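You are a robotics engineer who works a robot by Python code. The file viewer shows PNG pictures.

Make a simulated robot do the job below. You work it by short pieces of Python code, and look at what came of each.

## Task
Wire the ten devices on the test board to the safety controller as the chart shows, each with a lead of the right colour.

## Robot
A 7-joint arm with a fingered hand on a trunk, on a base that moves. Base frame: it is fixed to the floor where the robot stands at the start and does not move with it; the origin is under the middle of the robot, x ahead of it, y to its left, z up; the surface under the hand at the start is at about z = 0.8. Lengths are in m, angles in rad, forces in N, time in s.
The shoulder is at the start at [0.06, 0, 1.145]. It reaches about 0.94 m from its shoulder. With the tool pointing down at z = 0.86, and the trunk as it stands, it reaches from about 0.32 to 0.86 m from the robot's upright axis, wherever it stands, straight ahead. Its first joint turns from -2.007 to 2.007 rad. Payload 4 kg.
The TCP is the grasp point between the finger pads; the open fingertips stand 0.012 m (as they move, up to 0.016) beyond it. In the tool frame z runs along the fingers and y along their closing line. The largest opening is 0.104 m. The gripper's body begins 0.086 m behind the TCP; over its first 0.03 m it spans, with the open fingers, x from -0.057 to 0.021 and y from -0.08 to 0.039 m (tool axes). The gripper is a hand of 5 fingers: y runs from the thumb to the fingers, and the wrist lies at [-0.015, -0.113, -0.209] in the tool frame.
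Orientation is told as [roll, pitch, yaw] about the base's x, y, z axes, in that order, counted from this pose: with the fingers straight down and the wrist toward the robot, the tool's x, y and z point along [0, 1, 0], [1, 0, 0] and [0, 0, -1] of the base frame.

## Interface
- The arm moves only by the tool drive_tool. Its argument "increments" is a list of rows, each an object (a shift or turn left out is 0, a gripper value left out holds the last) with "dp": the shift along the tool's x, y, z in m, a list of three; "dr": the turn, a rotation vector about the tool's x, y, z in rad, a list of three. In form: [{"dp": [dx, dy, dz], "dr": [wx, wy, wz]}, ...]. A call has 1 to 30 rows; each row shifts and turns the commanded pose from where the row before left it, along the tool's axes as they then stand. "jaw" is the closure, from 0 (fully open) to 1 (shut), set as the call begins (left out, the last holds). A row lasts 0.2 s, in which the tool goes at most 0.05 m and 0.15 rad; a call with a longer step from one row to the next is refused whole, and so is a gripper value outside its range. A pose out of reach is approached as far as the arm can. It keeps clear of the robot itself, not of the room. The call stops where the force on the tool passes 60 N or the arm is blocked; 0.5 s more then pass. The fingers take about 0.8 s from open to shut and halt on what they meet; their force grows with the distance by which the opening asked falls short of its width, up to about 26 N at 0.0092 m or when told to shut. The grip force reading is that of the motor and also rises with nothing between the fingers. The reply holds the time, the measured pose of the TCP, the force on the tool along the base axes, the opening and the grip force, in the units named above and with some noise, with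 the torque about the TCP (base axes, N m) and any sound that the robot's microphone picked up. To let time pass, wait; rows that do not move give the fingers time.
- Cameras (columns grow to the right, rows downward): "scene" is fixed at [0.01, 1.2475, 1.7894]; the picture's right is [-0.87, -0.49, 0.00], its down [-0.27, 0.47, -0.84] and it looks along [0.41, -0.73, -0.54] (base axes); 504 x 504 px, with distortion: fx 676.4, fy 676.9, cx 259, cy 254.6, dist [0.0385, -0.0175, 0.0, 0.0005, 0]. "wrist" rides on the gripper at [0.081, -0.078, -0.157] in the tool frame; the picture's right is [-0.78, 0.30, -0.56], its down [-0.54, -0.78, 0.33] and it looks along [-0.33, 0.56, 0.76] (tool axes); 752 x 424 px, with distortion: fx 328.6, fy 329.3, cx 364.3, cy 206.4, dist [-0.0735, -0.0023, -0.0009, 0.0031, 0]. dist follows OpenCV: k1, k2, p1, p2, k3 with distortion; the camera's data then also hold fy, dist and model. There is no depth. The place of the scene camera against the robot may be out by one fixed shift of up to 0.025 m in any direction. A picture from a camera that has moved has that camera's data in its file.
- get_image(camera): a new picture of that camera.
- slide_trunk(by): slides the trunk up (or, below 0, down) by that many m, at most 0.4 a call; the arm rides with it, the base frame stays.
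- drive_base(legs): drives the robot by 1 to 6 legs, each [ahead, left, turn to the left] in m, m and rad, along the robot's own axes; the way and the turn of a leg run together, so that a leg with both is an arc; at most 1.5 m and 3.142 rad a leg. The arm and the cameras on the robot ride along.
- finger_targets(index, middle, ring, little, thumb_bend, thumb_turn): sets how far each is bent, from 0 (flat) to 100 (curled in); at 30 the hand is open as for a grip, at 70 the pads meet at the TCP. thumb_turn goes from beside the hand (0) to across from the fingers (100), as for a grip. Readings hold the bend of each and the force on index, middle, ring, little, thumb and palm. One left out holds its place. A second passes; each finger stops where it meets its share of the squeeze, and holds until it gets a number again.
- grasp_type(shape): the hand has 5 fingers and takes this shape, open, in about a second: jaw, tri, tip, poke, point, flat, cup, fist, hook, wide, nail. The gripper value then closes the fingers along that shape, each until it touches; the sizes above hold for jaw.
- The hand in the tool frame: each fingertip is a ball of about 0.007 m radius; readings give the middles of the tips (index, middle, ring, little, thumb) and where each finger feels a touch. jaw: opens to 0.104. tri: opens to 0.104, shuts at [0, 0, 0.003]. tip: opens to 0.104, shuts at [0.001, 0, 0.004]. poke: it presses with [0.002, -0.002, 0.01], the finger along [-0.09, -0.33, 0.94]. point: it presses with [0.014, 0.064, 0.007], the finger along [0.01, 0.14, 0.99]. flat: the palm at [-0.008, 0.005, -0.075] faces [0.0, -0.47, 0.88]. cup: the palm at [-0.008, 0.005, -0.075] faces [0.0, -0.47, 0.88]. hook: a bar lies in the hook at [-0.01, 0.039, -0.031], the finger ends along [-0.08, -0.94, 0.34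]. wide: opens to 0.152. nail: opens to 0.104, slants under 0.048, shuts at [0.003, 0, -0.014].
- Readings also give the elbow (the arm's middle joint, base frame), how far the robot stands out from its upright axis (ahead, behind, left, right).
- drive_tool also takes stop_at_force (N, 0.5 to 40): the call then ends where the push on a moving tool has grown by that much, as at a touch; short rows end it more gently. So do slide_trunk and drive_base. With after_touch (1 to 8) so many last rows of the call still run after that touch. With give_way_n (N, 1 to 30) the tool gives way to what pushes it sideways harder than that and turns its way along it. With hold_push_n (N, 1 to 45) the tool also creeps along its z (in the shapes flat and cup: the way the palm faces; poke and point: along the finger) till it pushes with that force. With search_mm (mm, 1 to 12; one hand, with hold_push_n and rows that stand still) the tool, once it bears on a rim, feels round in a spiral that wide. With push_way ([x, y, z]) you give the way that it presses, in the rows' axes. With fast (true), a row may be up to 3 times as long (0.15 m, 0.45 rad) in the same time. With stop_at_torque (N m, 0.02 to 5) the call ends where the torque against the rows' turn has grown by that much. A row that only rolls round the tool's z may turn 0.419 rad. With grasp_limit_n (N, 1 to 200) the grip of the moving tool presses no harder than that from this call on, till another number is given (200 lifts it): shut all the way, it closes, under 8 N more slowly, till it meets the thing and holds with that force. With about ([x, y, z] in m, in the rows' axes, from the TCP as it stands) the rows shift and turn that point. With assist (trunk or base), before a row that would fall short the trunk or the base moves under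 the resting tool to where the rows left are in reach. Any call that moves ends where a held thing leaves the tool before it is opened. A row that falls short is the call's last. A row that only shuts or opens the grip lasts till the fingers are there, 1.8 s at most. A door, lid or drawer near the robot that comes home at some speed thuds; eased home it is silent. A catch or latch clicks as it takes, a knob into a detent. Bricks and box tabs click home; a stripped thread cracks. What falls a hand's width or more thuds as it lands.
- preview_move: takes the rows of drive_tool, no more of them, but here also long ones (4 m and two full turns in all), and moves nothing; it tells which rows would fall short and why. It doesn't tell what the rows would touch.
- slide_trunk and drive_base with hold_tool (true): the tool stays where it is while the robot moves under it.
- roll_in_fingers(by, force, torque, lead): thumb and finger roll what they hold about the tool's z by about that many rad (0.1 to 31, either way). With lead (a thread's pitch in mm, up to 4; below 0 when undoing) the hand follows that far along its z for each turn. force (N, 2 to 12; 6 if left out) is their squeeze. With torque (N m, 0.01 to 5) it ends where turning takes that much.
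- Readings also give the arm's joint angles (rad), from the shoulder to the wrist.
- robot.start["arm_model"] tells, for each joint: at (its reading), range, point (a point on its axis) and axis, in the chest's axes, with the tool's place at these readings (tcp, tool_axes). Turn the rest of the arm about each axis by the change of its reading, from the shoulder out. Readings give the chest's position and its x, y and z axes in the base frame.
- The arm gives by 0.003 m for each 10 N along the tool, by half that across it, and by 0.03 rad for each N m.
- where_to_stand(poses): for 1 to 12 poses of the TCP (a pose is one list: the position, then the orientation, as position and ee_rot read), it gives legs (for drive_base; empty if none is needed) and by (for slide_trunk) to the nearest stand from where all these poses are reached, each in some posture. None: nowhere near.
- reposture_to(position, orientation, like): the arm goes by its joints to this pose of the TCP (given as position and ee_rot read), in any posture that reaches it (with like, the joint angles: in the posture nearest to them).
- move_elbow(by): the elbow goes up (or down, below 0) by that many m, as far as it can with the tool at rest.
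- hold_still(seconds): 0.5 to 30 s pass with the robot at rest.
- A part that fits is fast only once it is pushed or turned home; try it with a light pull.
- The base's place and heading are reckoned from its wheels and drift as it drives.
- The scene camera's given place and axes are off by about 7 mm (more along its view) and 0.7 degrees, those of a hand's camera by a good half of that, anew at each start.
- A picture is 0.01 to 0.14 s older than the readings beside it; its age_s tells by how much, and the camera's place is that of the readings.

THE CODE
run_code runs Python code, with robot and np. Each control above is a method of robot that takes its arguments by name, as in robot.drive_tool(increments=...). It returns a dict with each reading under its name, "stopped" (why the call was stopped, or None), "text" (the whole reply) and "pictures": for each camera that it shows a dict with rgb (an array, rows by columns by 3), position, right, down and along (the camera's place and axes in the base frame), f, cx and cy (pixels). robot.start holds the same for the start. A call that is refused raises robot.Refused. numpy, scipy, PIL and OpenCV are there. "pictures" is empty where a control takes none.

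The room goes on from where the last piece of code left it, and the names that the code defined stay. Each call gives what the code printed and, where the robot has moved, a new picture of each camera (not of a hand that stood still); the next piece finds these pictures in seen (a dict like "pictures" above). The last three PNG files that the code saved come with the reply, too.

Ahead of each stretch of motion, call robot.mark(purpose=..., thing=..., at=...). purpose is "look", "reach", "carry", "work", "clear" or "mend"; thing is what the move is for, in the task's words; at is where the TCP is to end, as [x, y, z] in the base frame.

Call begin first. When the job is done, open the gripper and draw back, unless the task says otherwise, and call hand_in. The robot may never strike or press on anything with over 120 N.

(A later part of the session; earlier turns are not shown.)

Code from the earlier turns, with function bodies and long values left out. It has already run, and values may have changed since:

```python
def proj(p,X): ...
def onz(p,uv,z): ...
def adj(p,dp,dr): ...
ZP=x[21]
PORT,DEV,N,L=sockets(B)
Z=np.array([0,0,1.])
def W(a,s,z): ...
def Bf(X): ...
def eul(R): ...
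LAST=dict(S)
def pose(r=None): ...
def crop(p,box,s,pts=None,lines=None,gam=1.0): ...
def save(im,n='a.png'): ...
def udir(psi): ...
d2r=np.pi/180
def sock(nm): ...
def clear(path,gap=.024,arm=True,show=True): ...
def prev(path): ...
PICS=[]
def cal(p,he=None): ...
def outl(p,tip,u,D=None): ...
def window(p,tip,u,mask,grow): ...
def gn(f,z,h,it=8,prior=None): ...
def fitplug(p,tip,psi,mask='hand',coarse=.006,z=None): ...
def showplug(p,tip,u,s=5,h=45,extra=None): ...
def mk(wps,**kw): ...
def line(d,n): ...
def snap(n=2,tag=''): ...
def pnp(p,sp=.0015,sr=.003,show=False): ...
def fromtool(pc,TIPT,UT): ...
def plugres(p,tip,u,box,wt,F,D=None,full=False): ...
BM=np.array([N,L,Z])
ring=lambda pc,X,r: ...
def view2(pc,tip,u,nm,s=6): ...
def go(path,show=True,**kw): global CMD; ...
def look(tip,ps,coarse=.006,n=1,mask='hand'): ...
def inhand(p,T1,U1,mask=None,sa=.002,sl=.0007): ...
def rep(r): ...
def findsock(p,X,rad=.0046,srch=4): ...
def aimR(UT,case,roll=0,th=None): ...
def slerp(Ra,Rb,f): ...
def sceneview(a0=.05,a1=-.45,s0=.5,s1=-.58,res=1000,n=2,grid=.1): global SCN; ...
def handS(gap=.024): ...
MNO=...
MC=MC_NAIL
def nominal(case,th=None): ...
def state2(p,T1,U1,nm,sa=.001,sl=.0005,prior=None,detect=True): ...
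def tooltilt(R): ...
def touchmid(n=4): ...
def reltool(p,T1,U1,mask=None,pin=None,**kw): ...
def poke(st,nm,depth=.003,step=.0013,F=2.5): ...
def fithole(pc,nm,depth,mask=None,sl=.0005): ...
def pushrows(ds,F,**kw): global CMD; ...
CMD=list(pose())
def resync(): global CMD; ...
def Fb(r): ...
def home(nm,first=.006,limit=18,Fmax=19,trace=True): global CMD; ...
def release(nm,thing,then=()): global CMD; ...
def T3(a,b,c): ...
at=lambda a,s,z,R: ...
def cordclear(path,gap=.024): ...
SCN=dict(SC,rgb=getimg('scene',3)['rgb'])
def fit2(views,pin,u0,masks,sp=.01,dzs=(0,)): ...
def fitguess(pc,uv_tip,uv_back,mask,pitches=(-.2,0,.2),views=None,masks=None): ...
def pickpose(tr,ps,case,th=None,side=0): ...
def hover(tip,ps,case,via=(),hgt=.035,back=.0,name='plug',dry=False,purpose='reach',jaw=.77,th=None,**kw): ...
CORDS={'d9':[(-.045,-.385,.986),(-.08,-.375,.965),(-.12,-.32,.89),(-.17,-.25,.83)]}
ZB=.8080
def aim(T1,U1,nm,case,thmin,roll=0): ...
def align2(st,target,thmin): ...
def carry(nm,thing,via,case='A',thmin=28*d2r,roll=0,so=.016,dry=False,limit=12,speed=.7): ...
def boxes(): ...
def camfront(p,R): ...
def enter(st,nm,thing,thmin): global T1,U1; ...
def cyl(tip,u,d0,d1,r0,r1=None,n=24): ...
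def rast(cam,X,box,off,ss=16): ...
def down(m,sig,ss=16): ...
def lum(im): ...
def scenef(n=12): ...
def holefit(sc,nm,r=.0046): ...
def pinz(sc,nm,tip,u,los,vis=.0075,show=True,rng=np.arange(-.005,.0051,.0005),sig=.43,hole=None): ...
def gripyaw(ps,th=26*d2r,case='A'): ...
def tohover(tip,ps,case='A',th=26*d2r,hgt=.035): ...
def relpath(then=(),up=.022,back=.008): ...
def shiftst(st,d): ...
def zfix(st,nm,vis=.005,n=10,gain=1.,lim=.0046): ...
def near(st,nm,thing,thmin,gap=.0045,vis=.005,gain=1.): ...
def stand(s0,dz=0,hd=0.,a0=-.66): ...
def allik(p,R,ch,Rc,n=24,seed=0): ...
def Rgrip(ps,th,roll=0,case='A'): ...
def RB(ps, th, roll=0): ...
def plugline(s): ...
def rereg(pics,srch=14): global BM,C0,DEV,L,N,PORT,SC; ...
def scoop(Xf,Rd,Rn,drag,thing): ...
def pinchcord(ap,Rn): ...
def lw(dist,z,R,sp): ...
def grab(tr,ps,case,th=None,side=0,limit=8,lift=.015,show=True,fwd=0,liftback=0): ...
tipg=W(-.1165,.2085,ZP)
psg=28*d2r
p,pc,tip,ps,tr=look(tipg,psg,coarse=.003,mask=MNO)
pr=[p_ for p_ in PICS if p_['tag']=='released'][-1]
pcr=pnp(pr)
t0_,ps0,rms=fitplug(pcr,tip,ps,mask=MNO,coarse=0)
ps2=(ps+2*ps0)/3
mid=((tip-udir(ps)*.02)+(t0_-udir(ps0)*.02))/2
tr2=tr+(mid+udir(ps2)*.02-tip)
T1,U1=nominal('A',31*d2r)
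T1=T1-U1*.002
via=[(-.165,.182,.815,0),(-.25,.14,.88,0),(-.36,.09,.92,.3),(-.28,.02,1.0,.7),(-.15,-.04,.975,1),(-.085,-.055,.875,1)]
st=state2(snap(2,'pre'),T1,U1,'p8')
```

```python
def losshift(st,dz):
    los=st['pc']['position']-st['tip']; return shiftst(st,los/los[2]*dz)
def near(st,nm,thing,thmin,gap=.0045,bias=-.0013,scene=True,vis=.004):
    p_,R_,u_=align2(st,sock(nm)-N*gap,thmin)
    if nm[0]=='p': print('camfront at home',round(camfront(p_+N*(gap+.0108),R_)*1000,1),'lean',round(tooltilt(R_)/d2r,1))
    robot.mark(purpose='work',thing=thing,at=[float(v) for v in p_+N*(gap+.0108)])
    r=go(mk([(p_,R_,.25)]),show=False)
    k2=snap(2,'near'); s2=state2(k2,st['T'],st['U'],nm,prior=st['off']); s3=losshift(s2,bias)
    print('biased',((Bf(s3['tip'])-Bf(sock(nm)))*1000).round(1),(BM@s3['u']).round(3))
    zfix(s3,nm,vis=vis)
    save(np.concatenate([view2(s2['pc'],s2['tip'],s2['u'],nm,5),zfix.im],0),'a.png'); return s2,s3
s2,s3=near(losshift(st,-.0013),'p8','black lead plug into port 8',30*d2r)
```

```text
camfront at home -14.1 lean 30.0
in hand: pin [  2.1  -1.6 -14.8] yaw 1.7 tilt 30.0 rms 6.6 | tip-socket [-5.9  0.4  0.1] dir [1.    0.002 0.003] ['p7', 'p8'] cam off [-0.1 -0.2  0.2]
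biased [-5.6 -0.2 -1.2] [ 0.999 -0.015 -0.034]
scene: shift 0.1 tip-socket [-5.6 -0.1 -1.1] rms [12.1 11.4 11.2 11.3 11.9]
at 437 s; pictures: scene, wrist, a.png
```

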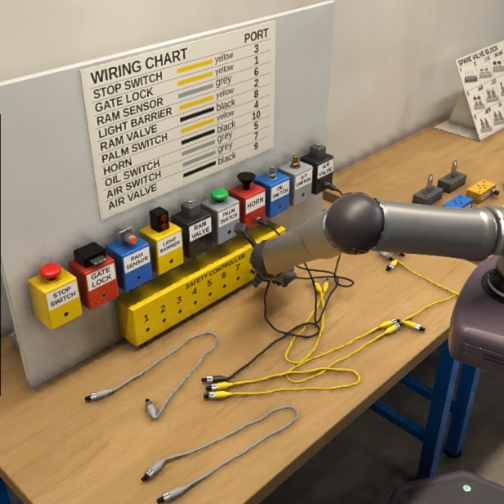

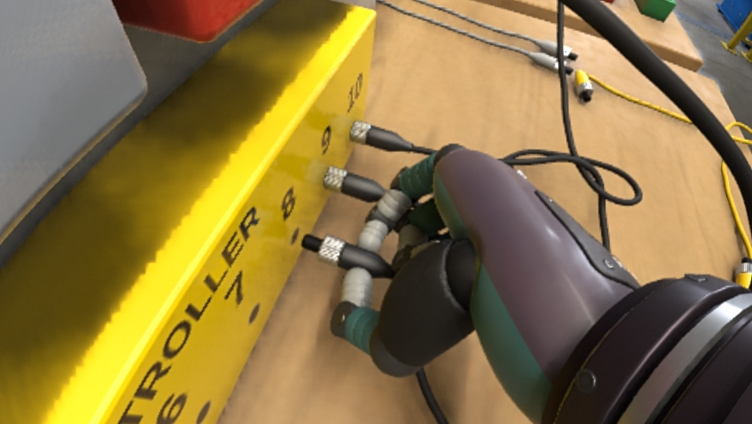

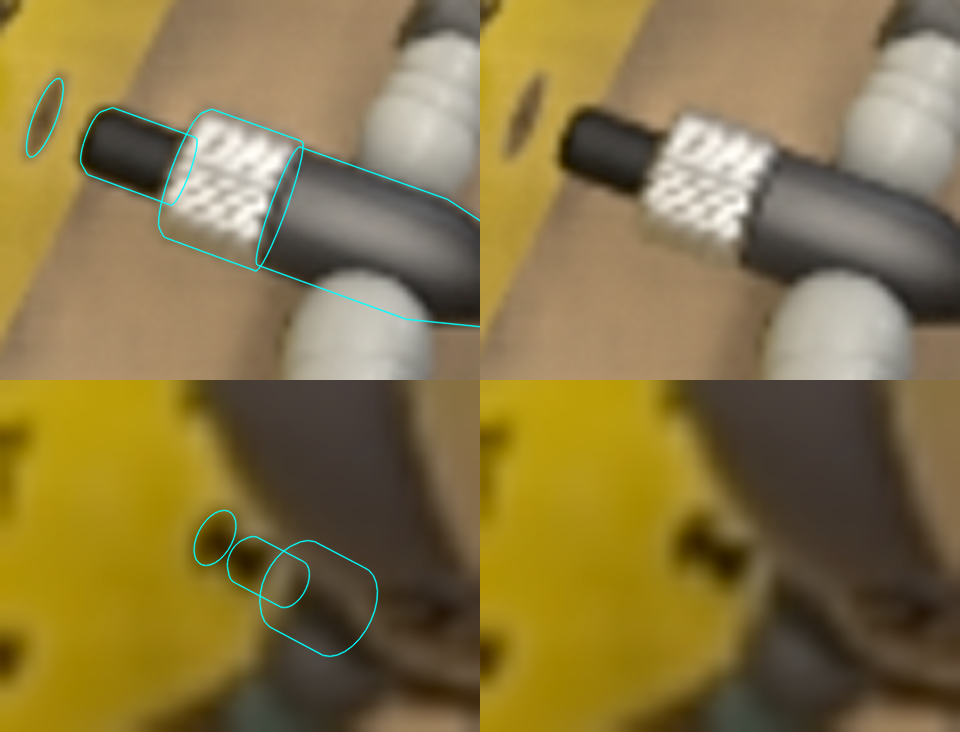

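```python
def feed(s2,dz,nm,F=3.5,depth=.0035):
    s3=losshift(s2,dz); print('tip-socket',((Bf(s3['tip'])-Bf(sock(nm)))*1000).round(1))
    r=poke(s3,nm,depth=depth,F=F)
    k3=snap(1,'push'); c0=adj(cal(k3),*s2['off']); tip,u=fromtool(c0,s3['T'],s3['U']); print('rigid',((Bf(tip)-Bf(sock(nm)))*1000).round(1))
    t3,u3,v=fithole(c0,nm,.003); save(view2(c0,t3,u3,nm,5),'a.png'); return r,v
r,v=feed(s2,-.0008,'p8')
```

```text
tip-socket [-5.7  0.  -0.7]
t 439.0 B [ -28.2 -116.8  829.9] F [-1.8 -0.8 -0.6] gap 0.0093 ff [6.0, 0.0, 0.0, 0.0, 5.4]  touch [(0, [3.9, 5.7, -13.4]), (4, [1.7, -8.4, -14.9])] 
   off by [-3.3 -3.6 -2.1] mm 0.005 rad q [-0.723, 1.354, -0.838, 1.457, 0.009, 0.52, 2.419]
rigid [ 2.8 -0.4 -1.2]
depth 2.2  side 0.0  yaw 1.2 pitch 4.0 rms 6.5
at 439 s; pictures: scene, wrist, a.png
```

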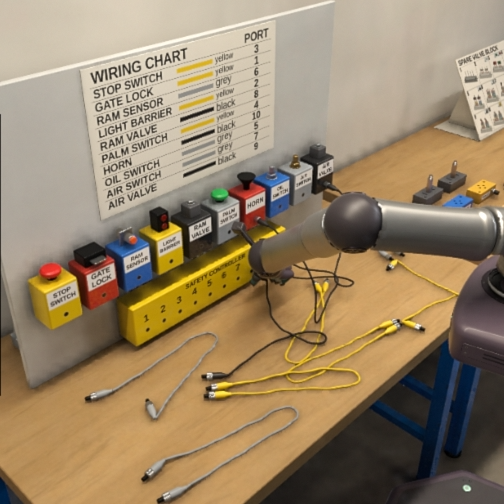

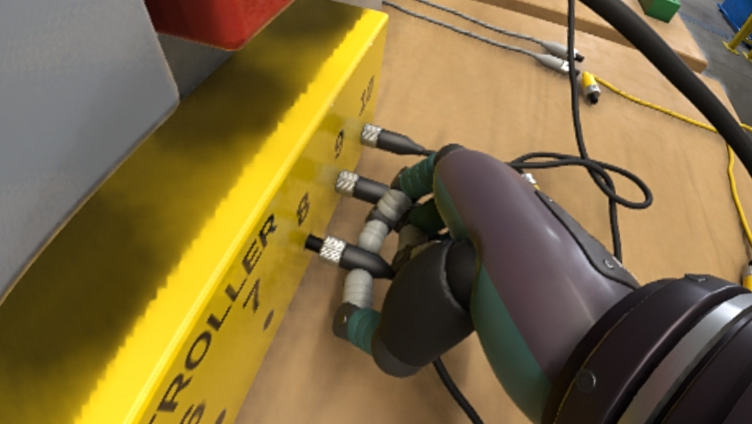

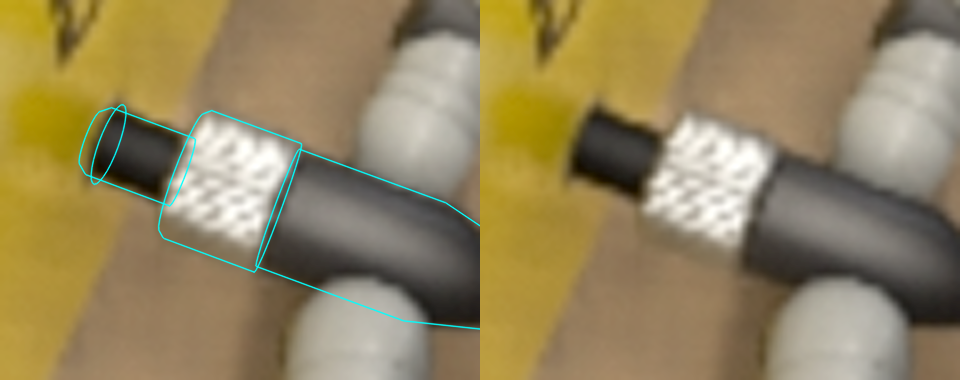

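```python
CMD=[pose()[0]+N*.0005,CMD[1]]
r=go(line(Z*.0008+N*.001,1),show=False)
ok=home('p8',first=.006); print(ok)
k3=snap(1,'home'); c0=adj(cal(k3),*s2['off']); t3,u3,v=fithole(c0,'p8',.010); save(view2(c0,t3,u3,'p8',5),'a.png')
```

```text
push t 441.7 B [ -23.6 -116.4  830.9] F [-8.8 -3.3 -0.5] ff [18.6, 0.0] 16.3 x 0.0048 0.0023  
  push t 442.8 B [ -19.1 -117.   831.2] F [-10.5  -0.1  -1.5] ff [18.3, 0.1] 17.9 x 0.0048 0.0014  
  push t 444.0 B [ -14.2 -117.   831.1] F [-17.3   2.   -1.6] ff [19.4, 0.0] 21.0 x 0.0047 0.0  SNAP
True
depth 10.5  side -0.1  yaw 3.3 pitch -4.1 rms 6.2
at 444 s; pictures: scene, wrist, a.png
```

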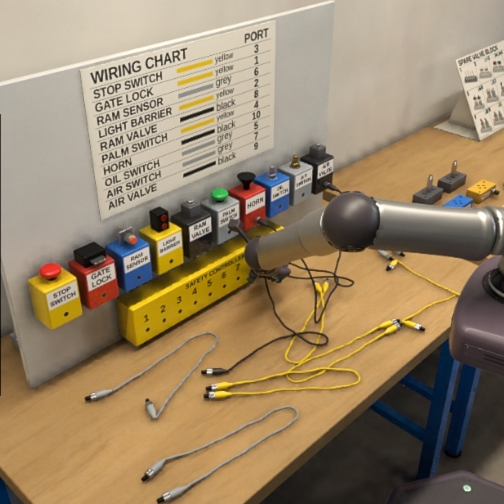

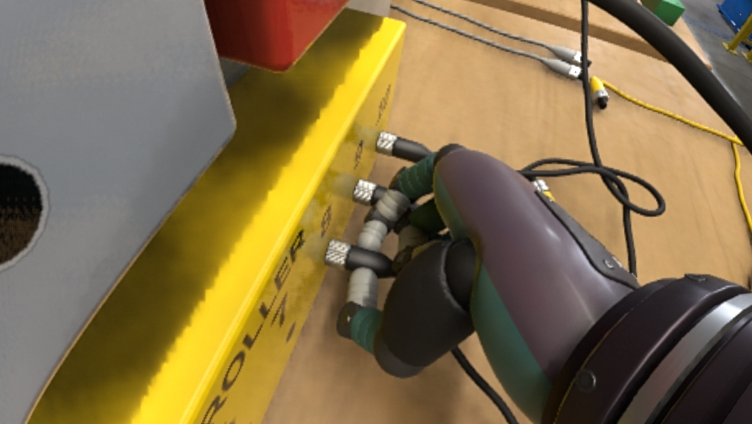

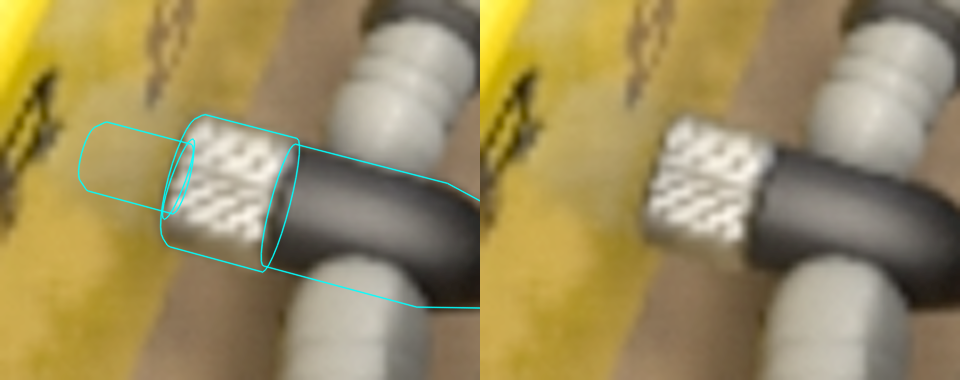

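```python
r=release('p8','black lead plug in port 8',then=[(W(-.06,-.09,.88),CMD[1],.7)])
kk=snap(1,'after release'); save(crop(kk,(270,100,450,300),4,gam=.8),'b.png')
sceneview(n=4); tipg,psg,rms=fitplug(SCN,W(-.1984,-.489,ZP),168*d2r,mask=None,coarse=.003); print(Bf(tipg),psg/d2r,rms)
via=[(W(-.19,-.045,.94),gripyaw(15*d2r,24*d2r),1.),(W(-.275,-.22,.95),gripyaw(85*d2r,20*d2r),1.),(W(-.25,-.43,.90),gripyaw(150*d2r),1.)]
path=hover(tipg,psg,'A',via=via,th=26*d2r,dry=True)
```

```text
unloaded F [-9.7  0.3 -0.6]
t 449.0 B [-57.6 -88.7 880.3] F [-0.7 -0.3 -0.7] gap 0.0271 ff [0.0, 0.1, 0.0, 0.0, 0.1]  
[-0.1984 -0.4889  0.8076] 168.1304433541622 4.546523534977137
rows 29 near(d,row,sphere/52): {} ik 0.0 q [ 0.79  1.53 -0.49  0.57 -2.28 -1.83  1.08]
   cords {'d6': (-0.01, 1, 12)}
preview: every row is in reach
fingertips at the last pose, as now bent (base frame): [[0.453, -0.25, 0.841], [0.465, -0.284, 0.866], [0.48, -0.295, 0.867], [0.491, -0.302, 0.868], [0.436, -0.289, 0.843]]
at 449 s; pictures: scene, wrist, b.png
```

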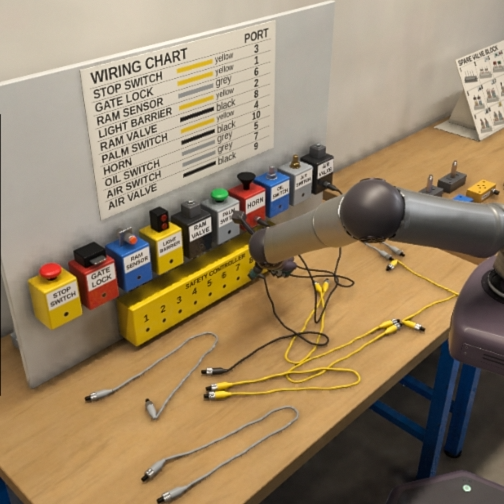

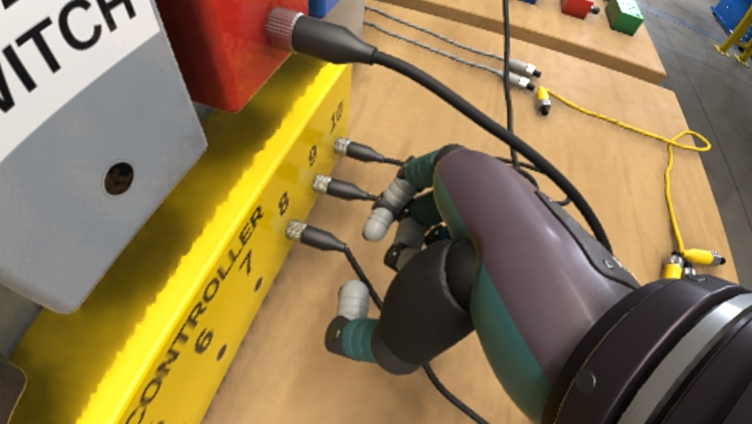

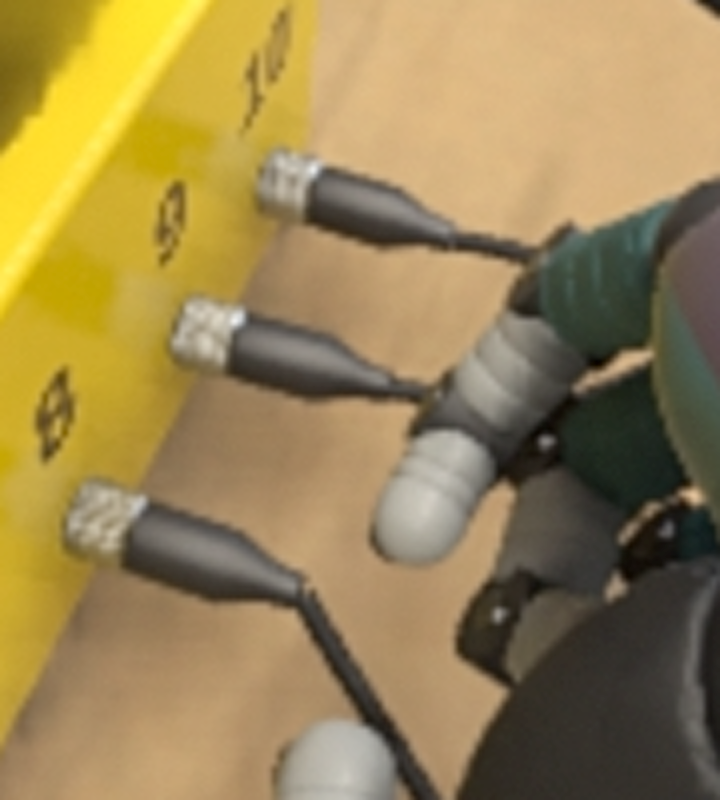

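```python
via[0]=(W(-.17,-.03,.94),gripyaw(10*d2r,24*d2r),1.)
hover(tipg,psg,'A',via=via,name='plug of the grey lead on the right',th=27*d2r,jaw=.79)
p,pc,tip,ps,tr=look(tipg,psg,coarse=.003,mask=MNO)
save(showplug(pc,tip,udir(ps),6,60),'a.png'); print(LAST['joint angles'])
```

```text
rows 30 near(d,row,sphere/52): {} ik 0.0 q [ 0.79  1.54 -0.49  0.54 -2.28 -1.85  1.1 ]
   cords {'d6': (-0.011, 1, 12)}
t 455.9 B [-167.7 -495.1  829. ] F [-0.5 -0.1 -0.2] gap 0.0218 ff [0.0, 0.1, 0.0, 0.0, 0.0]  
plug [-0.1989 -0.4904  0.8076] 167.5 6.0
[0.73, 1.587, -0.782, 0.545, -2.011, -1.918, 1.058]
at 456 s; pictures: scene, wrist, a.png
```

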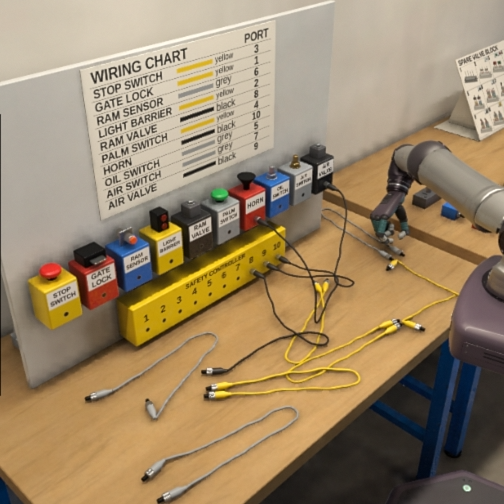

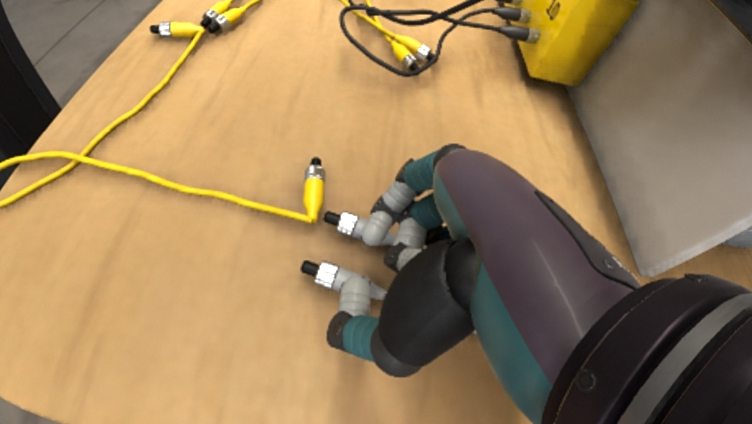

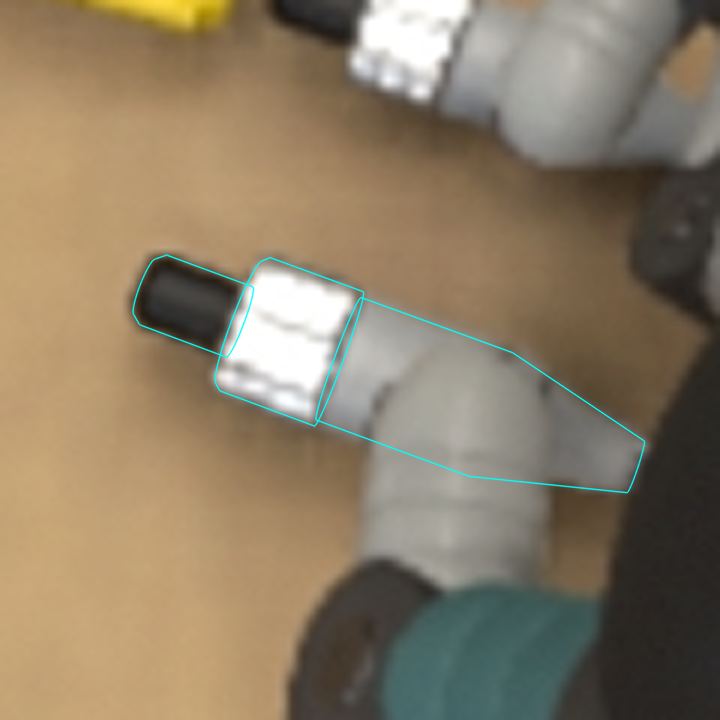

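```python
pg,Rg=pickpose(tr,ps,'A',27*d2r); prev([tuple(CMD),(pg,Rg)])
T1,U1=grab(tr,ps,'A',th=27*d2r)
```

```text
preview: every row is in reach
fingertips at the last pose, as now bent (base frame): [[0.451, -0.255, 0.807], [0.464, -0.287, 0.832], [0.479, -0.297, 0.832], [0.489, -0.304, 0.832], [0.436, -0.288, 0.807]]
t 458.4 B [-169.3 -496.9  801.9] F [-0.9  1.1  0.1] gap 0.0235 ff [0.1, 0.0, 0.0, 0.0, 0.1]  STOP stopped in row 3: the force on the tool changed by as much as was aske
   off by [-2.7 -2.2 12.2] mm 0.017 rad q [0.77, 1.658, -0.771, 0.457, -1.986, -1.904, 1.084]
   ball heights [813.4 815.7] err [-1.1 -0.7  7.8]
t 460.9 B [-170.6 -496.9  802. ] F [0.1 0.  0.1] gap 0.008 ff [8.1, 0.0, 0.0, 0.0, 8.2]  touch [(0, [-1.7, 7.2, -6.8]), (4, [-0.5, -9.2, -7.3])] 
   off by [-1.4  0.1  0.1] mm 0.019 rad q [0.747, 1.639, -0.78, 0.51, -1.993, -1.883, 1.063]
      tips [  2.9  10.6 -13.3   1.7 -13.7 -14.2]
t 462.0 B [-171.6 -496.6  815.1] F [-0.1  0.2  0.3] gap 0.0072 ff [10.2, 0.0, 0.0, 0.0, 10.3]  touch [(0, [-1.1, 6.1, -7.6]), (4, [-2.4, -9.4, -7.8])] 
   off by [-2.4  0.3 -1.8] mm 0.019 rad q [0.731, 1.604, -0.787, 0.552, -1.997, -1.895, 1.051]
      tips [  4.1  10.9 -12.9   2.7 -14.  -15.3]
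in hand: pin [-2.2  0.4 -8.7] yaw 8.8 tilt 33.9 rms 9.4
at 462 s; pictures: scene, wrist, g.png
```

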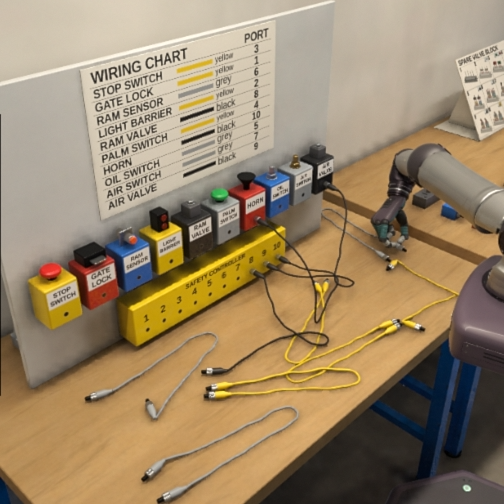

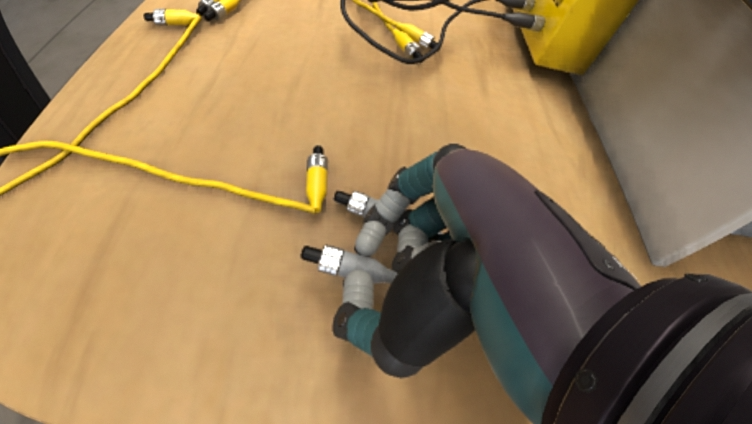

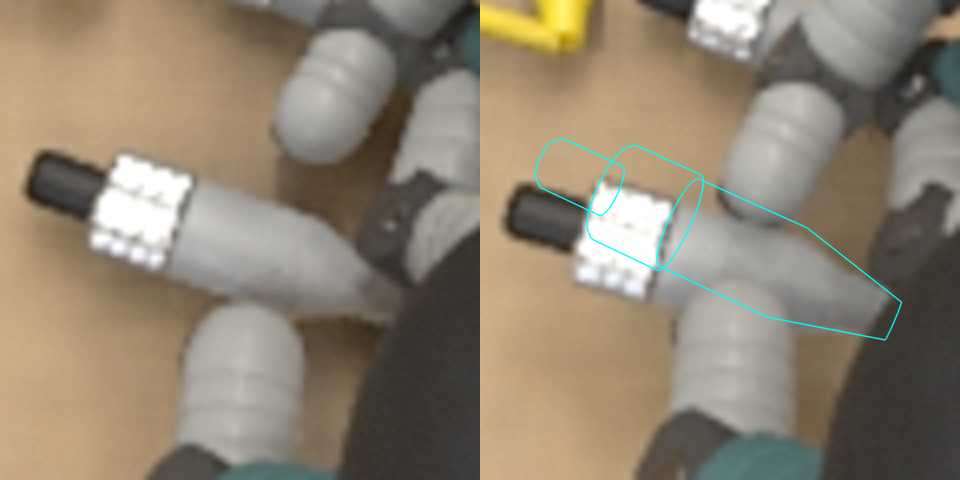

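```python
def grab(tr,ps,case,th=None,side=0,limit=8,lift=.015,show=True,fwd=0,liftback=0,pre=True):
    pg,Rg=pickpose(tr,ps,case,th,side); pg=pg+Z*(ZB-ZP); f=udir(ps)*fwd
    if pre:
        off=CMD[0]-pose()[0]; off=off*(np.linalg.norm(off)>.002)
        wp=[(pg+Z*.016+f,Rg,.4),(pg+Z*.004+f,Rg,.3)] if not fwd else [(pg+Z*.016+f,Rg,.4),(pg+Z*.0035+f,Rg,.25),(pg+Z*.003,Rg,.1)]
        if CMD[0][2]<pg[2]+.018: wp=wp[1:]
        path=mk([(w[0]+off,w[1],w[2]) for w in wp]); go(path,show=False)
    e=pg-pose()[0]; d=e-Z*.0005; n=max(2,int(np.ceil(abs(d[2])/.0015)))
    r=go(line(d,n),stop_at_force=2.5); p_,R_=pose(); print('   before',(BM@-e*1000).round(1),'ball heights',((np.array(r['fingertips'])@R_.T+p_)[[0,4],2]*1000).round(1),'err',(BM@(p_-pg)*1000).round(1))
    resync(); pa=snap(1,'touch')
    if (p_-pg)[2]>.0024:
        print('TOO HIGH, not closed'); save(crop(pa,(295,180,435,320),5,gam=.7),'g.png'); return None,None
    r=go(line(np.zeros(3),1),jaw=1,grasp_limit_n=limit); rep(r)
    r=go(mk([(CMD[0]+Z*lift-udir(ps)*liftback,CMD[1],.4)]),grasp_limit_n=10); rep(r); resync()
    p=snap(1,'lift'); T1,U1=inhand(p,*nominal(case,th),sa=.003); pc=cal(p)
    if show: save(np.concatenate([crop(pa,(295,200,415,320),4,gam=.7),crop(pc,(295,200,415,320),4,None,outl(pc,*fromtool(pc,T1,U1)),.7)],1),'g.png')
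    return T1,U1
robot.mark(purpose='mend',thing='grey plug gripped too shallow',at=[float(v) for v in pg])
resync(); r=go(line(-Z*.012,3))
r=go([tuple(CMD)]*3,jaw=.77); resync()
p=snap(2,'again'); pc=cal(p); tip,ps,rms=fitplug(pc,tr,ps,coarse=.003,mask=MNO); print(Bf(tip),ps/d2r,rms); tr=tip
save(showplug(pc,tip,udir(ps),6,60),'a.png'); print(LAST['joint angles'],LAST['chest position'])
```

```text
t 463.2 B [-169.6 -495.9  804.4] F [0.6 0.2 0.1] gap 0.0072 ff [10.2, 0.1, 0.1, 0.0, 10.2]  touch [(0, [-1.0, 6.1, -7.3]), (4, [-2.1, -9.5, -6.9])] 
t 464.9 B [-169.5 -496.   804.8] F [-0.  -0.1 -0. ] gap 0.0243 ff [0.0, 0.0, 0.0, 0.1, 0.0]  
[-0.2017 -0.4921  0.8076] 170.94436402253203 5.412362894092392
[0.742, 1.63, -0.784, 0.522, -1.991, -1.887, 1.059] [0.0312, 0.1061, 1.1486]
at 465 s; pictures: scene, wrist, a.png
```

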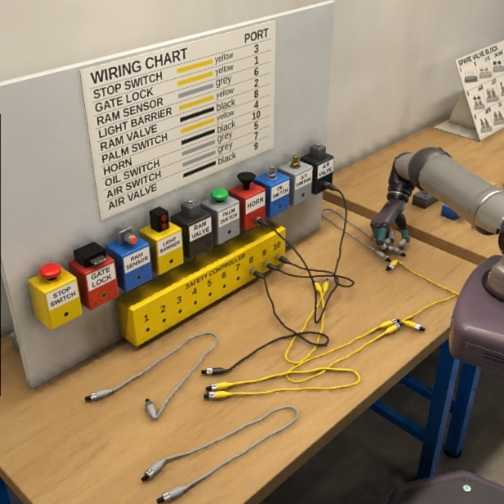

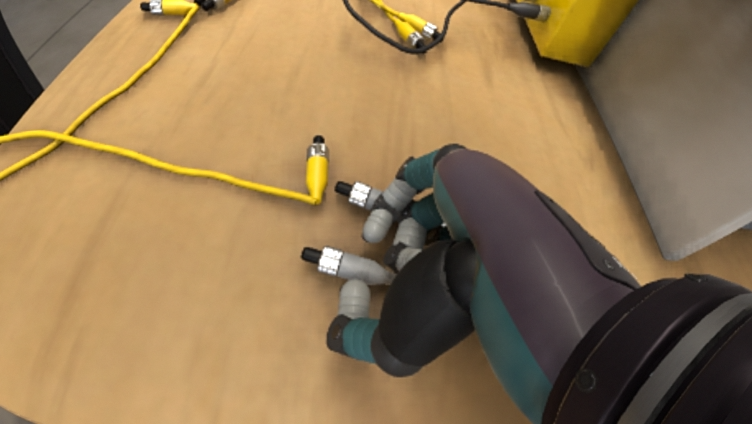

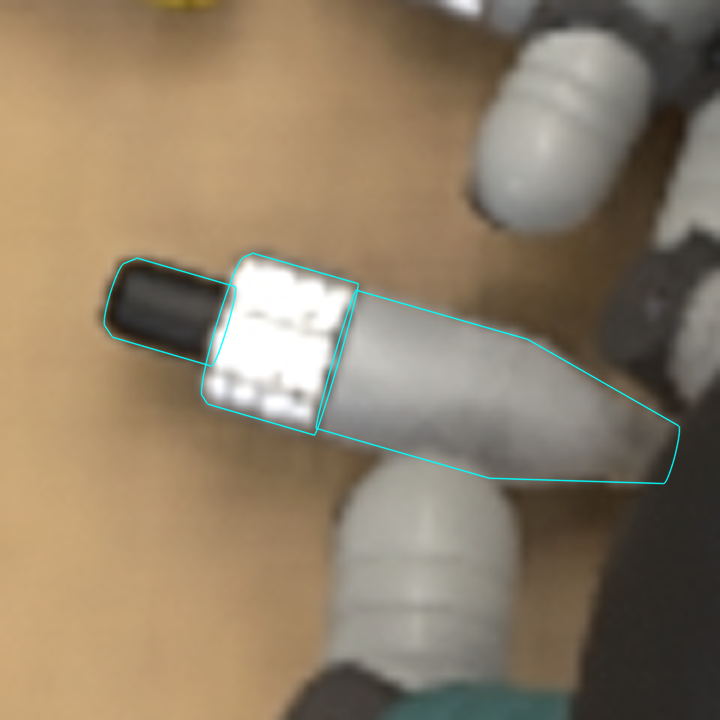

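```python
T1,U1=grab(tr,ps,'A',th=23*d2r); print(LAST['joint angles'])
```

```text
t 467.5 B [-169.4 -496.4  794.9] F [-0.4 -0.1  1.8] gap 0.0246 ff [0.2, 0.0, 0.0, 0.0, 2.0]  touch [(4, [-2.3, -23.1, -7.3])] 
   off by [-1.5  0.1  2.6] mm 0.003 rad q [0.714, 1.62, -0.791, 0.579, -1.998, -1.838, 0.939]
   before [-1.7  0.2  5.1] ball heights [808.9 810.1] err [ 0.2 -0.1  1.1]
t 469.2 B [-169.5 -497.7  793.7] F [-0.3 -0.2  2.1] gap 0.0108 ff [5.1, 0.0, 0.0, 0.0, 5.5]  touch [(0, [2.8, 7.2, -12.7]), (4, [1.3, -9.4, -14.3])] 
      tips [  3.5  10.7 -13.6   2.3 -13.7 -14.9]
t 470.4 B [-169.1 -496.5  809.2] F [-0.6 -0.6 -0.7] gap 0.0104 ff [4.4, 0.1, 0.0, 0.1, 4.4]  touch [(0, [2.8, 7.6, -12.8]), (4, [2.8, -9.2, -13.6])] 
      tips [  3.2  11.1 -13.9   2.3 -13.7 -14.9]
in hand: pin [  1.7  -0.9 -13.7] yaw -2.3 tilt 22.0 rms 6.0
[0.702, 1.588, -0.798, 0.613, -2.002, -1.852, 0.93]
at 470 s; pictures: scene, wrist, g.png
```

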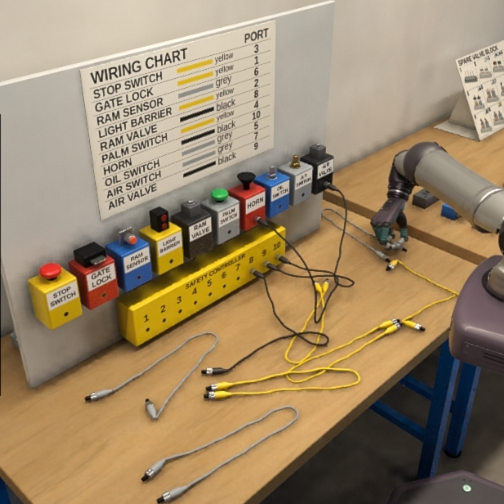

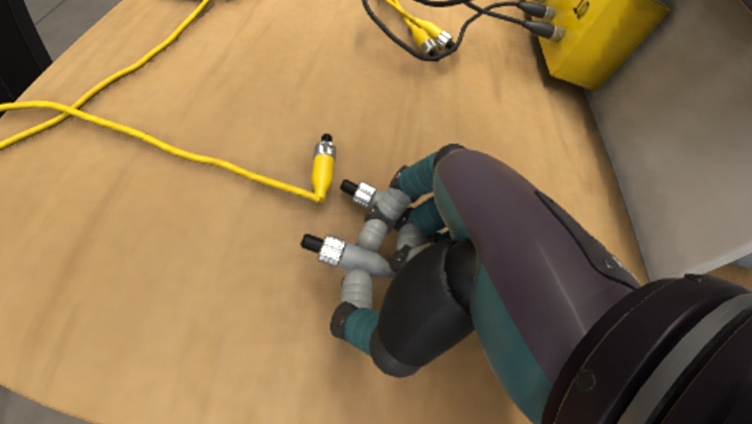

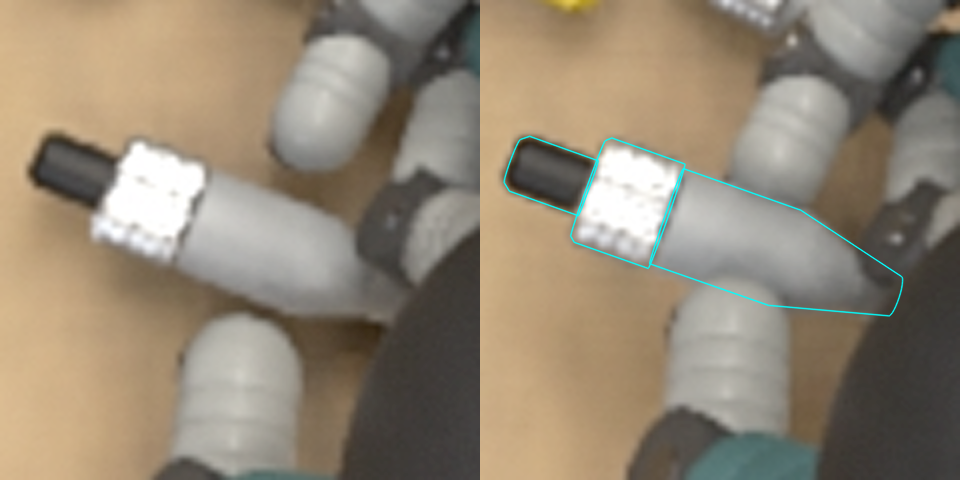

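```python
CORDS['d9']=[(-.045,-.385,.986),(-.075,-.37,.955),(-.12,-.32,.88),(-.15,-.27,.82)]
via=[(-.185,-.48,.87,.05),(-.235,-.41,.95,.4),(-.21,-.31,.99,.85),(-.12,-.295,.985,1)]
path=carry('d8','',via,thmin=20*d2r,dry=True)
r=carry('d8','grey lead plug to the AIR SWITCH',via,thmin=20*d2r); resync()
st=state2(snap(2,'pre'),T1,U1,'d8'); s1=zfix(st,'d8'); save(np.concatenate([view2(st['pc'],st['tip'],st['u'],'d8',5),zfix.im],0),'a.png')
```

```text
rows 43 near(d,row,sphere/52): {'dev': (0.016, 43, 0), 'table': (0.015, 0, 7)} ik 0.0 q [-0.48  1.09 -1.06  1.56  0.31  0.6   1.66]
   cords {}
preview: every row is in reach
fingertips at the last pose, as now bent (base frame): [[0.444, -0.099, 1.0], [0.414, -0.093, 1.034], [0.395, -0.096, 1.035], [0.382, -0.098, 1.035], [0.436, -0.075, 1.0]]
rows 43 near(d,row,sphere/52): {'dev': (0.016, 43, 0), 'table': (0.015, 0, 7)} ik 0.0 q [-0.48  1.09 -1.06  1.56  0.31  0.6   1.66]
   cords {}
t 480.5 B [ -48.2 -301.3  971.8] F [0.4 0.8 0.1] gap 0.0102 ff [4.3, 0.0, 0.0, 0.0, 4.2]  touch [(0, [3.7, 7.2, -12.6]), (4, [2.5, -8.1, -13.8])] 
      tips [  3.2  11.1 -13.9   3.1 -13.8 -15.1]
in hand: pin [  2.1  -0.9 -13.4] yaw -3.3 tilt 6.8 rms 8.5 | tip-socket [-16.4   0.1   7.6] dir [0.964 0.021 0.264] [] cam off [0. 0. 0.]
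scene: shift -4.4 tip-socket [-15.9  -2.    3.2] rms [12.2 12.2 12.6]
at 481 s; pictures: scene, wrist, a.png
```

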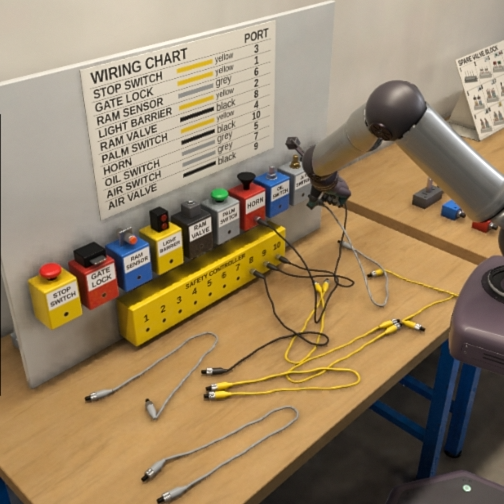

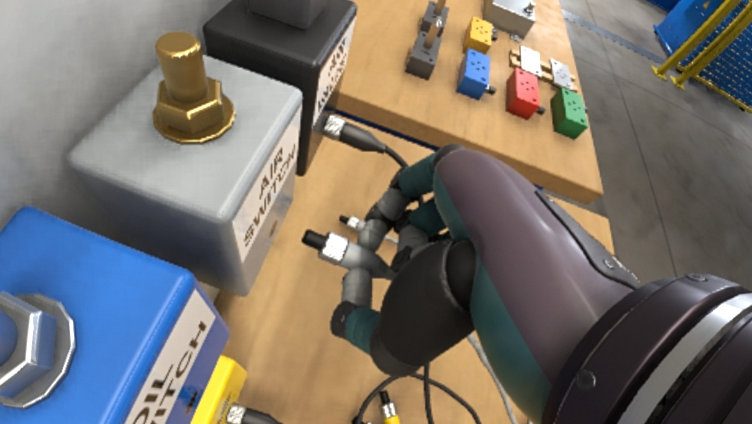

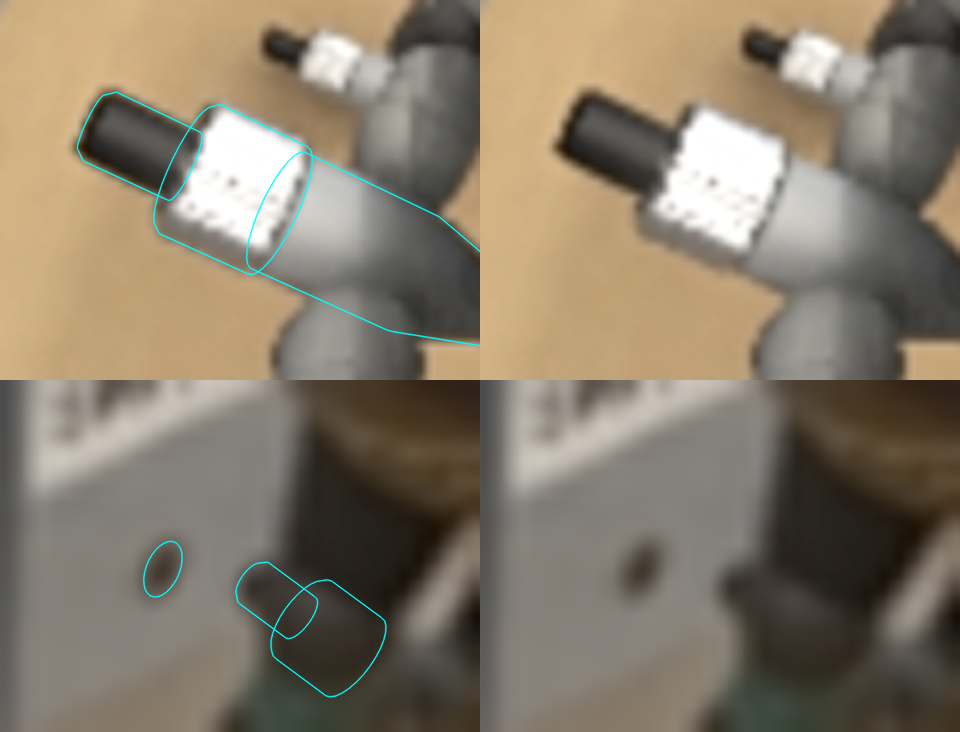

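```python
s1=losshift(st,-.0013)
for th in(10,12,14):
    p_,R_,u_=align2(s1,sock('d8')+N*.0108,th*d2r); print(th,round(camfront(p_,R_),4),(BM@u_).round(3),clear([(p_,R_)],.01,show=False))
r=go([tuple(CMD)]*2,grasp_limit_n=15,jaw=1)
s2,s3=near(s1,'d8','grey lead plug into the AIR SWITCH',13*d2r)
```

```text
10 0.0527 [1.    0.    0.019] {'board': (0.004, 0, 50), 'dev': (0.016, 0, 3), 'knobs': (0.018, 0, 51)}
12 0.0466 [0.999 0.001 0.054] {'board': (0.01, 0, 50), 'dev': (0.016, 0, 3), 'knobs': (0.019, 0, 51)}
14 0.0403 [0.996 0.002 0.089] {'board': (0.016, 0, 50), 'dev': (0.017, 0, 3), 'knobs': (0.021, 0, 51)}
t 481.3 B [ -48.  -301.1  972.1] F [-0.2  0.   0.2] gap 0.009 ff [6.2, 0.0, 0.1, 0.0, 6.1]  touch [(0, [3.4, 7.3, -11.4]), (4, [1.2, -8.0, -14.5])] 
in hand: pin [  1.4  -1.  -13.2] yaw -1.4 tilt 14.1 rms 6.1 | tip-socket [-5.6 -1.  -1.2] dir [ 1.    -0.015 -0.02 ] [] cam off [0. 0. 0.]
biased [-5.7 -1.6 -2.5] [ 0.998 -0.032 -0.058]
scene: shift 5.0 tip-socket [-5.4  0.8  2.5] rms [11.8 11.6 11.4]
at 483 s; pictures: scene, wrist, a.png
```

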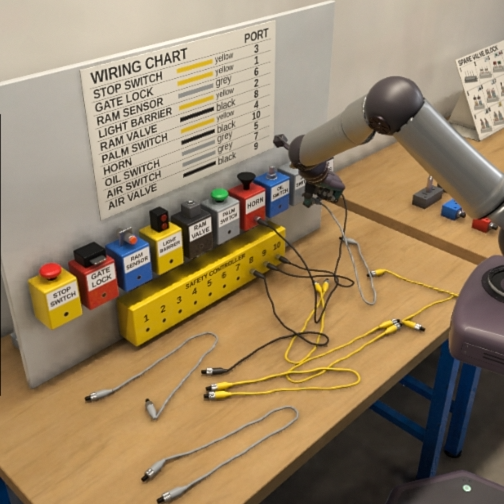

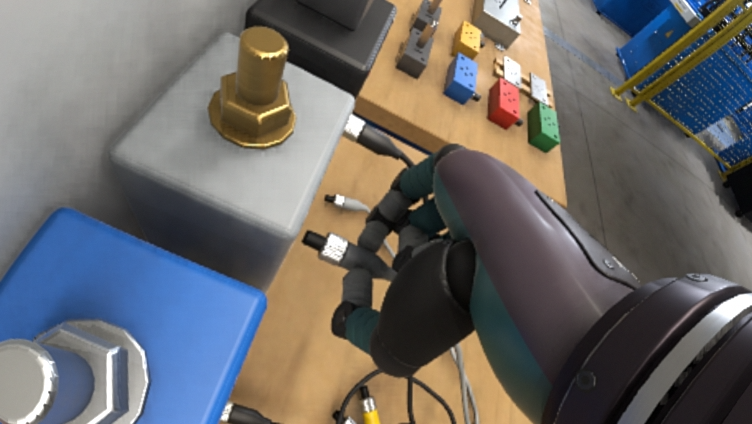

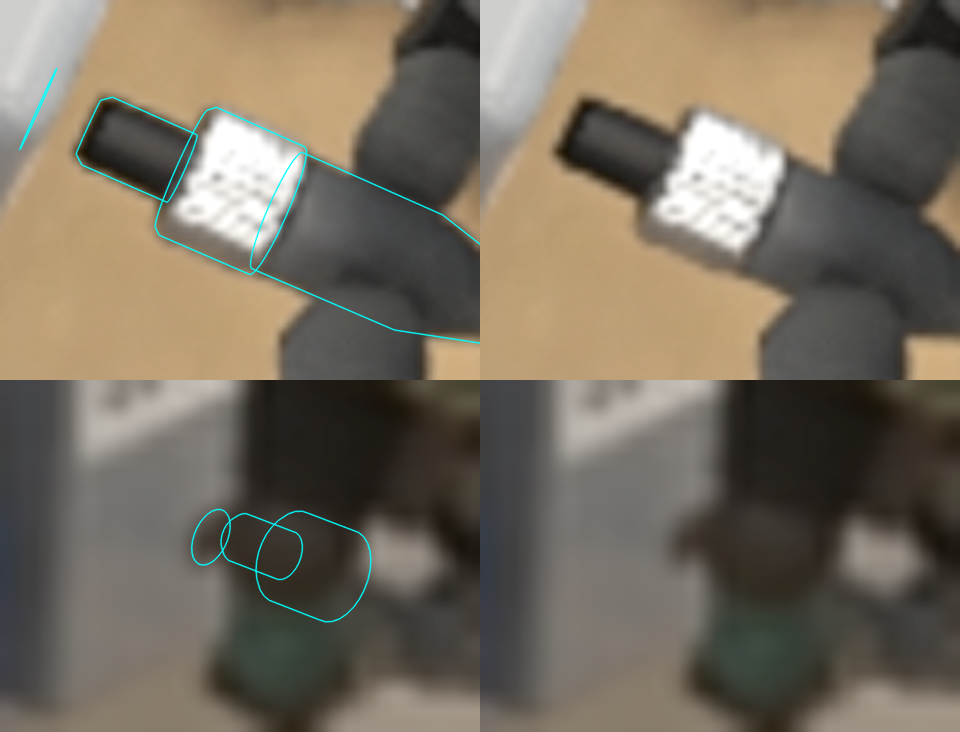

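```python
pp=st['p']; c0=cal(pp); ims=[]
for nm in('d8','d7'):
    q=proj(c0,sock(nm))[0]; f=findsock(c0,sock(nm),srch=4); print(nm,q,None if f is None else (f[0]-q,f[3],f[4]))
    bx=(int(q[0])-18,int(q[1])-18,int(q[0])+18,int(q[1])+18); ims+=[crop(pp,bx,10,None,[ring(c0,sock(nm),.0046)],.8),crop(pp,bx,10,gam=.8)]
save(np.concatenate(ims,1),'a.png')
ims=[]
for p_ in(pp,s2['p']):
    c=cal(p_); t9=sock('d9')+N*.0108; q=proj(c,t9-N*.025)[0]; bx=(int(q[0])-45,int(q[1])-30,int(q[0])+45,int(q[1])+30); ims.append(crop(p_,bx,7,None,outl(c,t9,N),.8))
save(np.concatenate(ims,1),'b.png')
```

```text
d8 [274.8652 229.7208] (array([-2.4521, -0.782 ]), np.float64(1.0318997422314802), np.float64(0.9070801134718376))
d7 [193.9914 403.2655] None
at 483 s; pictures: a.png, b.png
```

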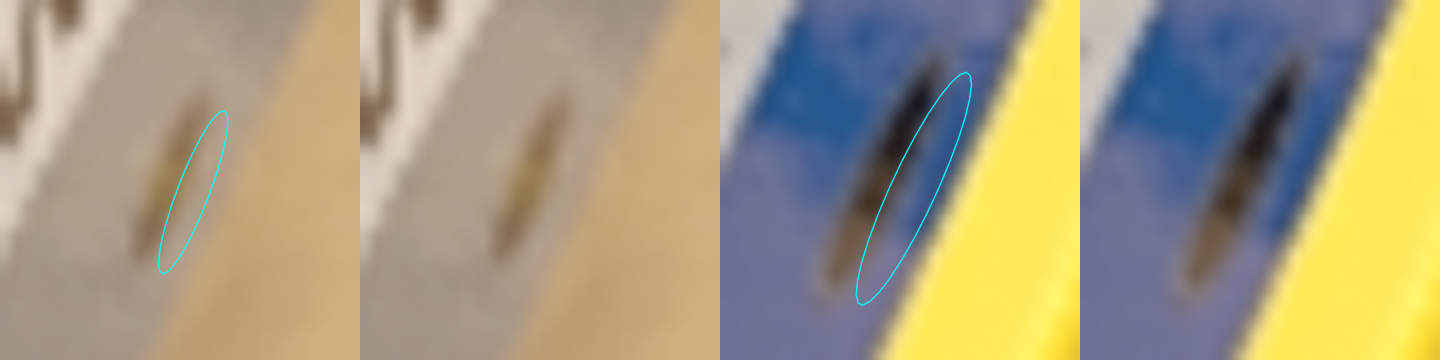

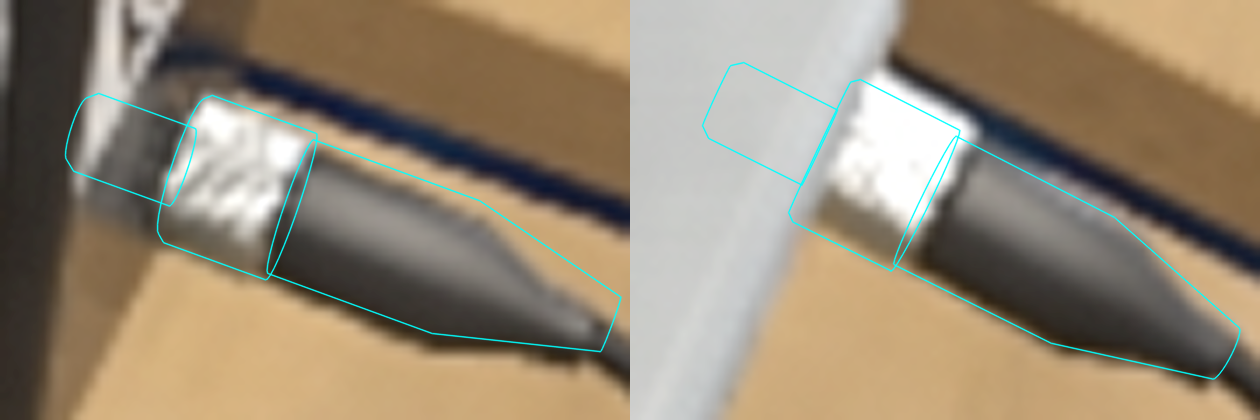

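```python
def landmark(p,pc,nm,mask=None):
    """offset (along N, along L) at which a seated plug is seen"""
    X=sock(nm); mask=(MC if mask is None else mask).copy()
    q=proj(pc,np.array([X+L*.03-N*.003,X-L*.03-N*.003,X+N*.03])); d=q[1]-q[0]; nrm=np.array([-d[1],d[0]]); nrm/=np.linalg.norm(nrm); nrm*=np.sign((q[2]-q[0])@nrm)
    yy,xx=np.mgrid[:424,:752]; mask|=((xx-q[0][0])*nrm[0]+(yy-q[0][1])*nrm[1])>-1
    def m(v):
        u=N+L*v[2]; u/=np.linalg.norm(u); return X+N*v[0]+L*v[1]+u*.0108,u
    v=np.zeros(3)
    for g_ in(6,3):
        box,wt,F=window(pc,*m(v),mask,g_); v,rms=gn(lambda v:plugres(pc,*m(v),box,wt,F),v,[.0002,.0002,.01],it=12)
    return v,rms
v0,r0=landmark(pp,cal(pp),'d9'); print(v0,r0)
c0=cal(pp); q=proj(c0,sock('d8'))[0]+np.array([-2.45,-.78]); h0=Bf(onz(c0,q,.986))-Bf(sock('d8')); print('hole offset',h0)
k=snap(6,'near2'); ck=cal(k); v1,r1=landmark(k,ck,'d9'); print(v1,r1)
hoff=h0[:2]+(v1[:2]-v0[:2]); print('hole offset now',hoff*1000)
s2=state2(k,s2['T'],s2['U'],'d8',prior=(-(N*hoff[0]+L*hoff[1]),np.zeros(3)),detect=True)
save(view2(s2['pc'],s2['tip'],s2['u'],'d8',5),'a.png')
```

```text
[ 0.0004  0.     -0.0716] 7.030744003460943
hole offset [ 0.0014  0.     -0.    ]
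[-0.0013 -0.0024 -0.0925] 8.65999298153484
hole offset now [-0.2435 -2.3269]
in hand: pin [  1.4  -1.  -13.2] yaw -1.3 tilt 14.3 rms 6.1 | tip-socket [-5.4  1.3 -1.3] dir [ 1.    -0.017 -0.024] [] cam off [0.2 2.3 0. ]
at 483 s; pictures: a.png
```

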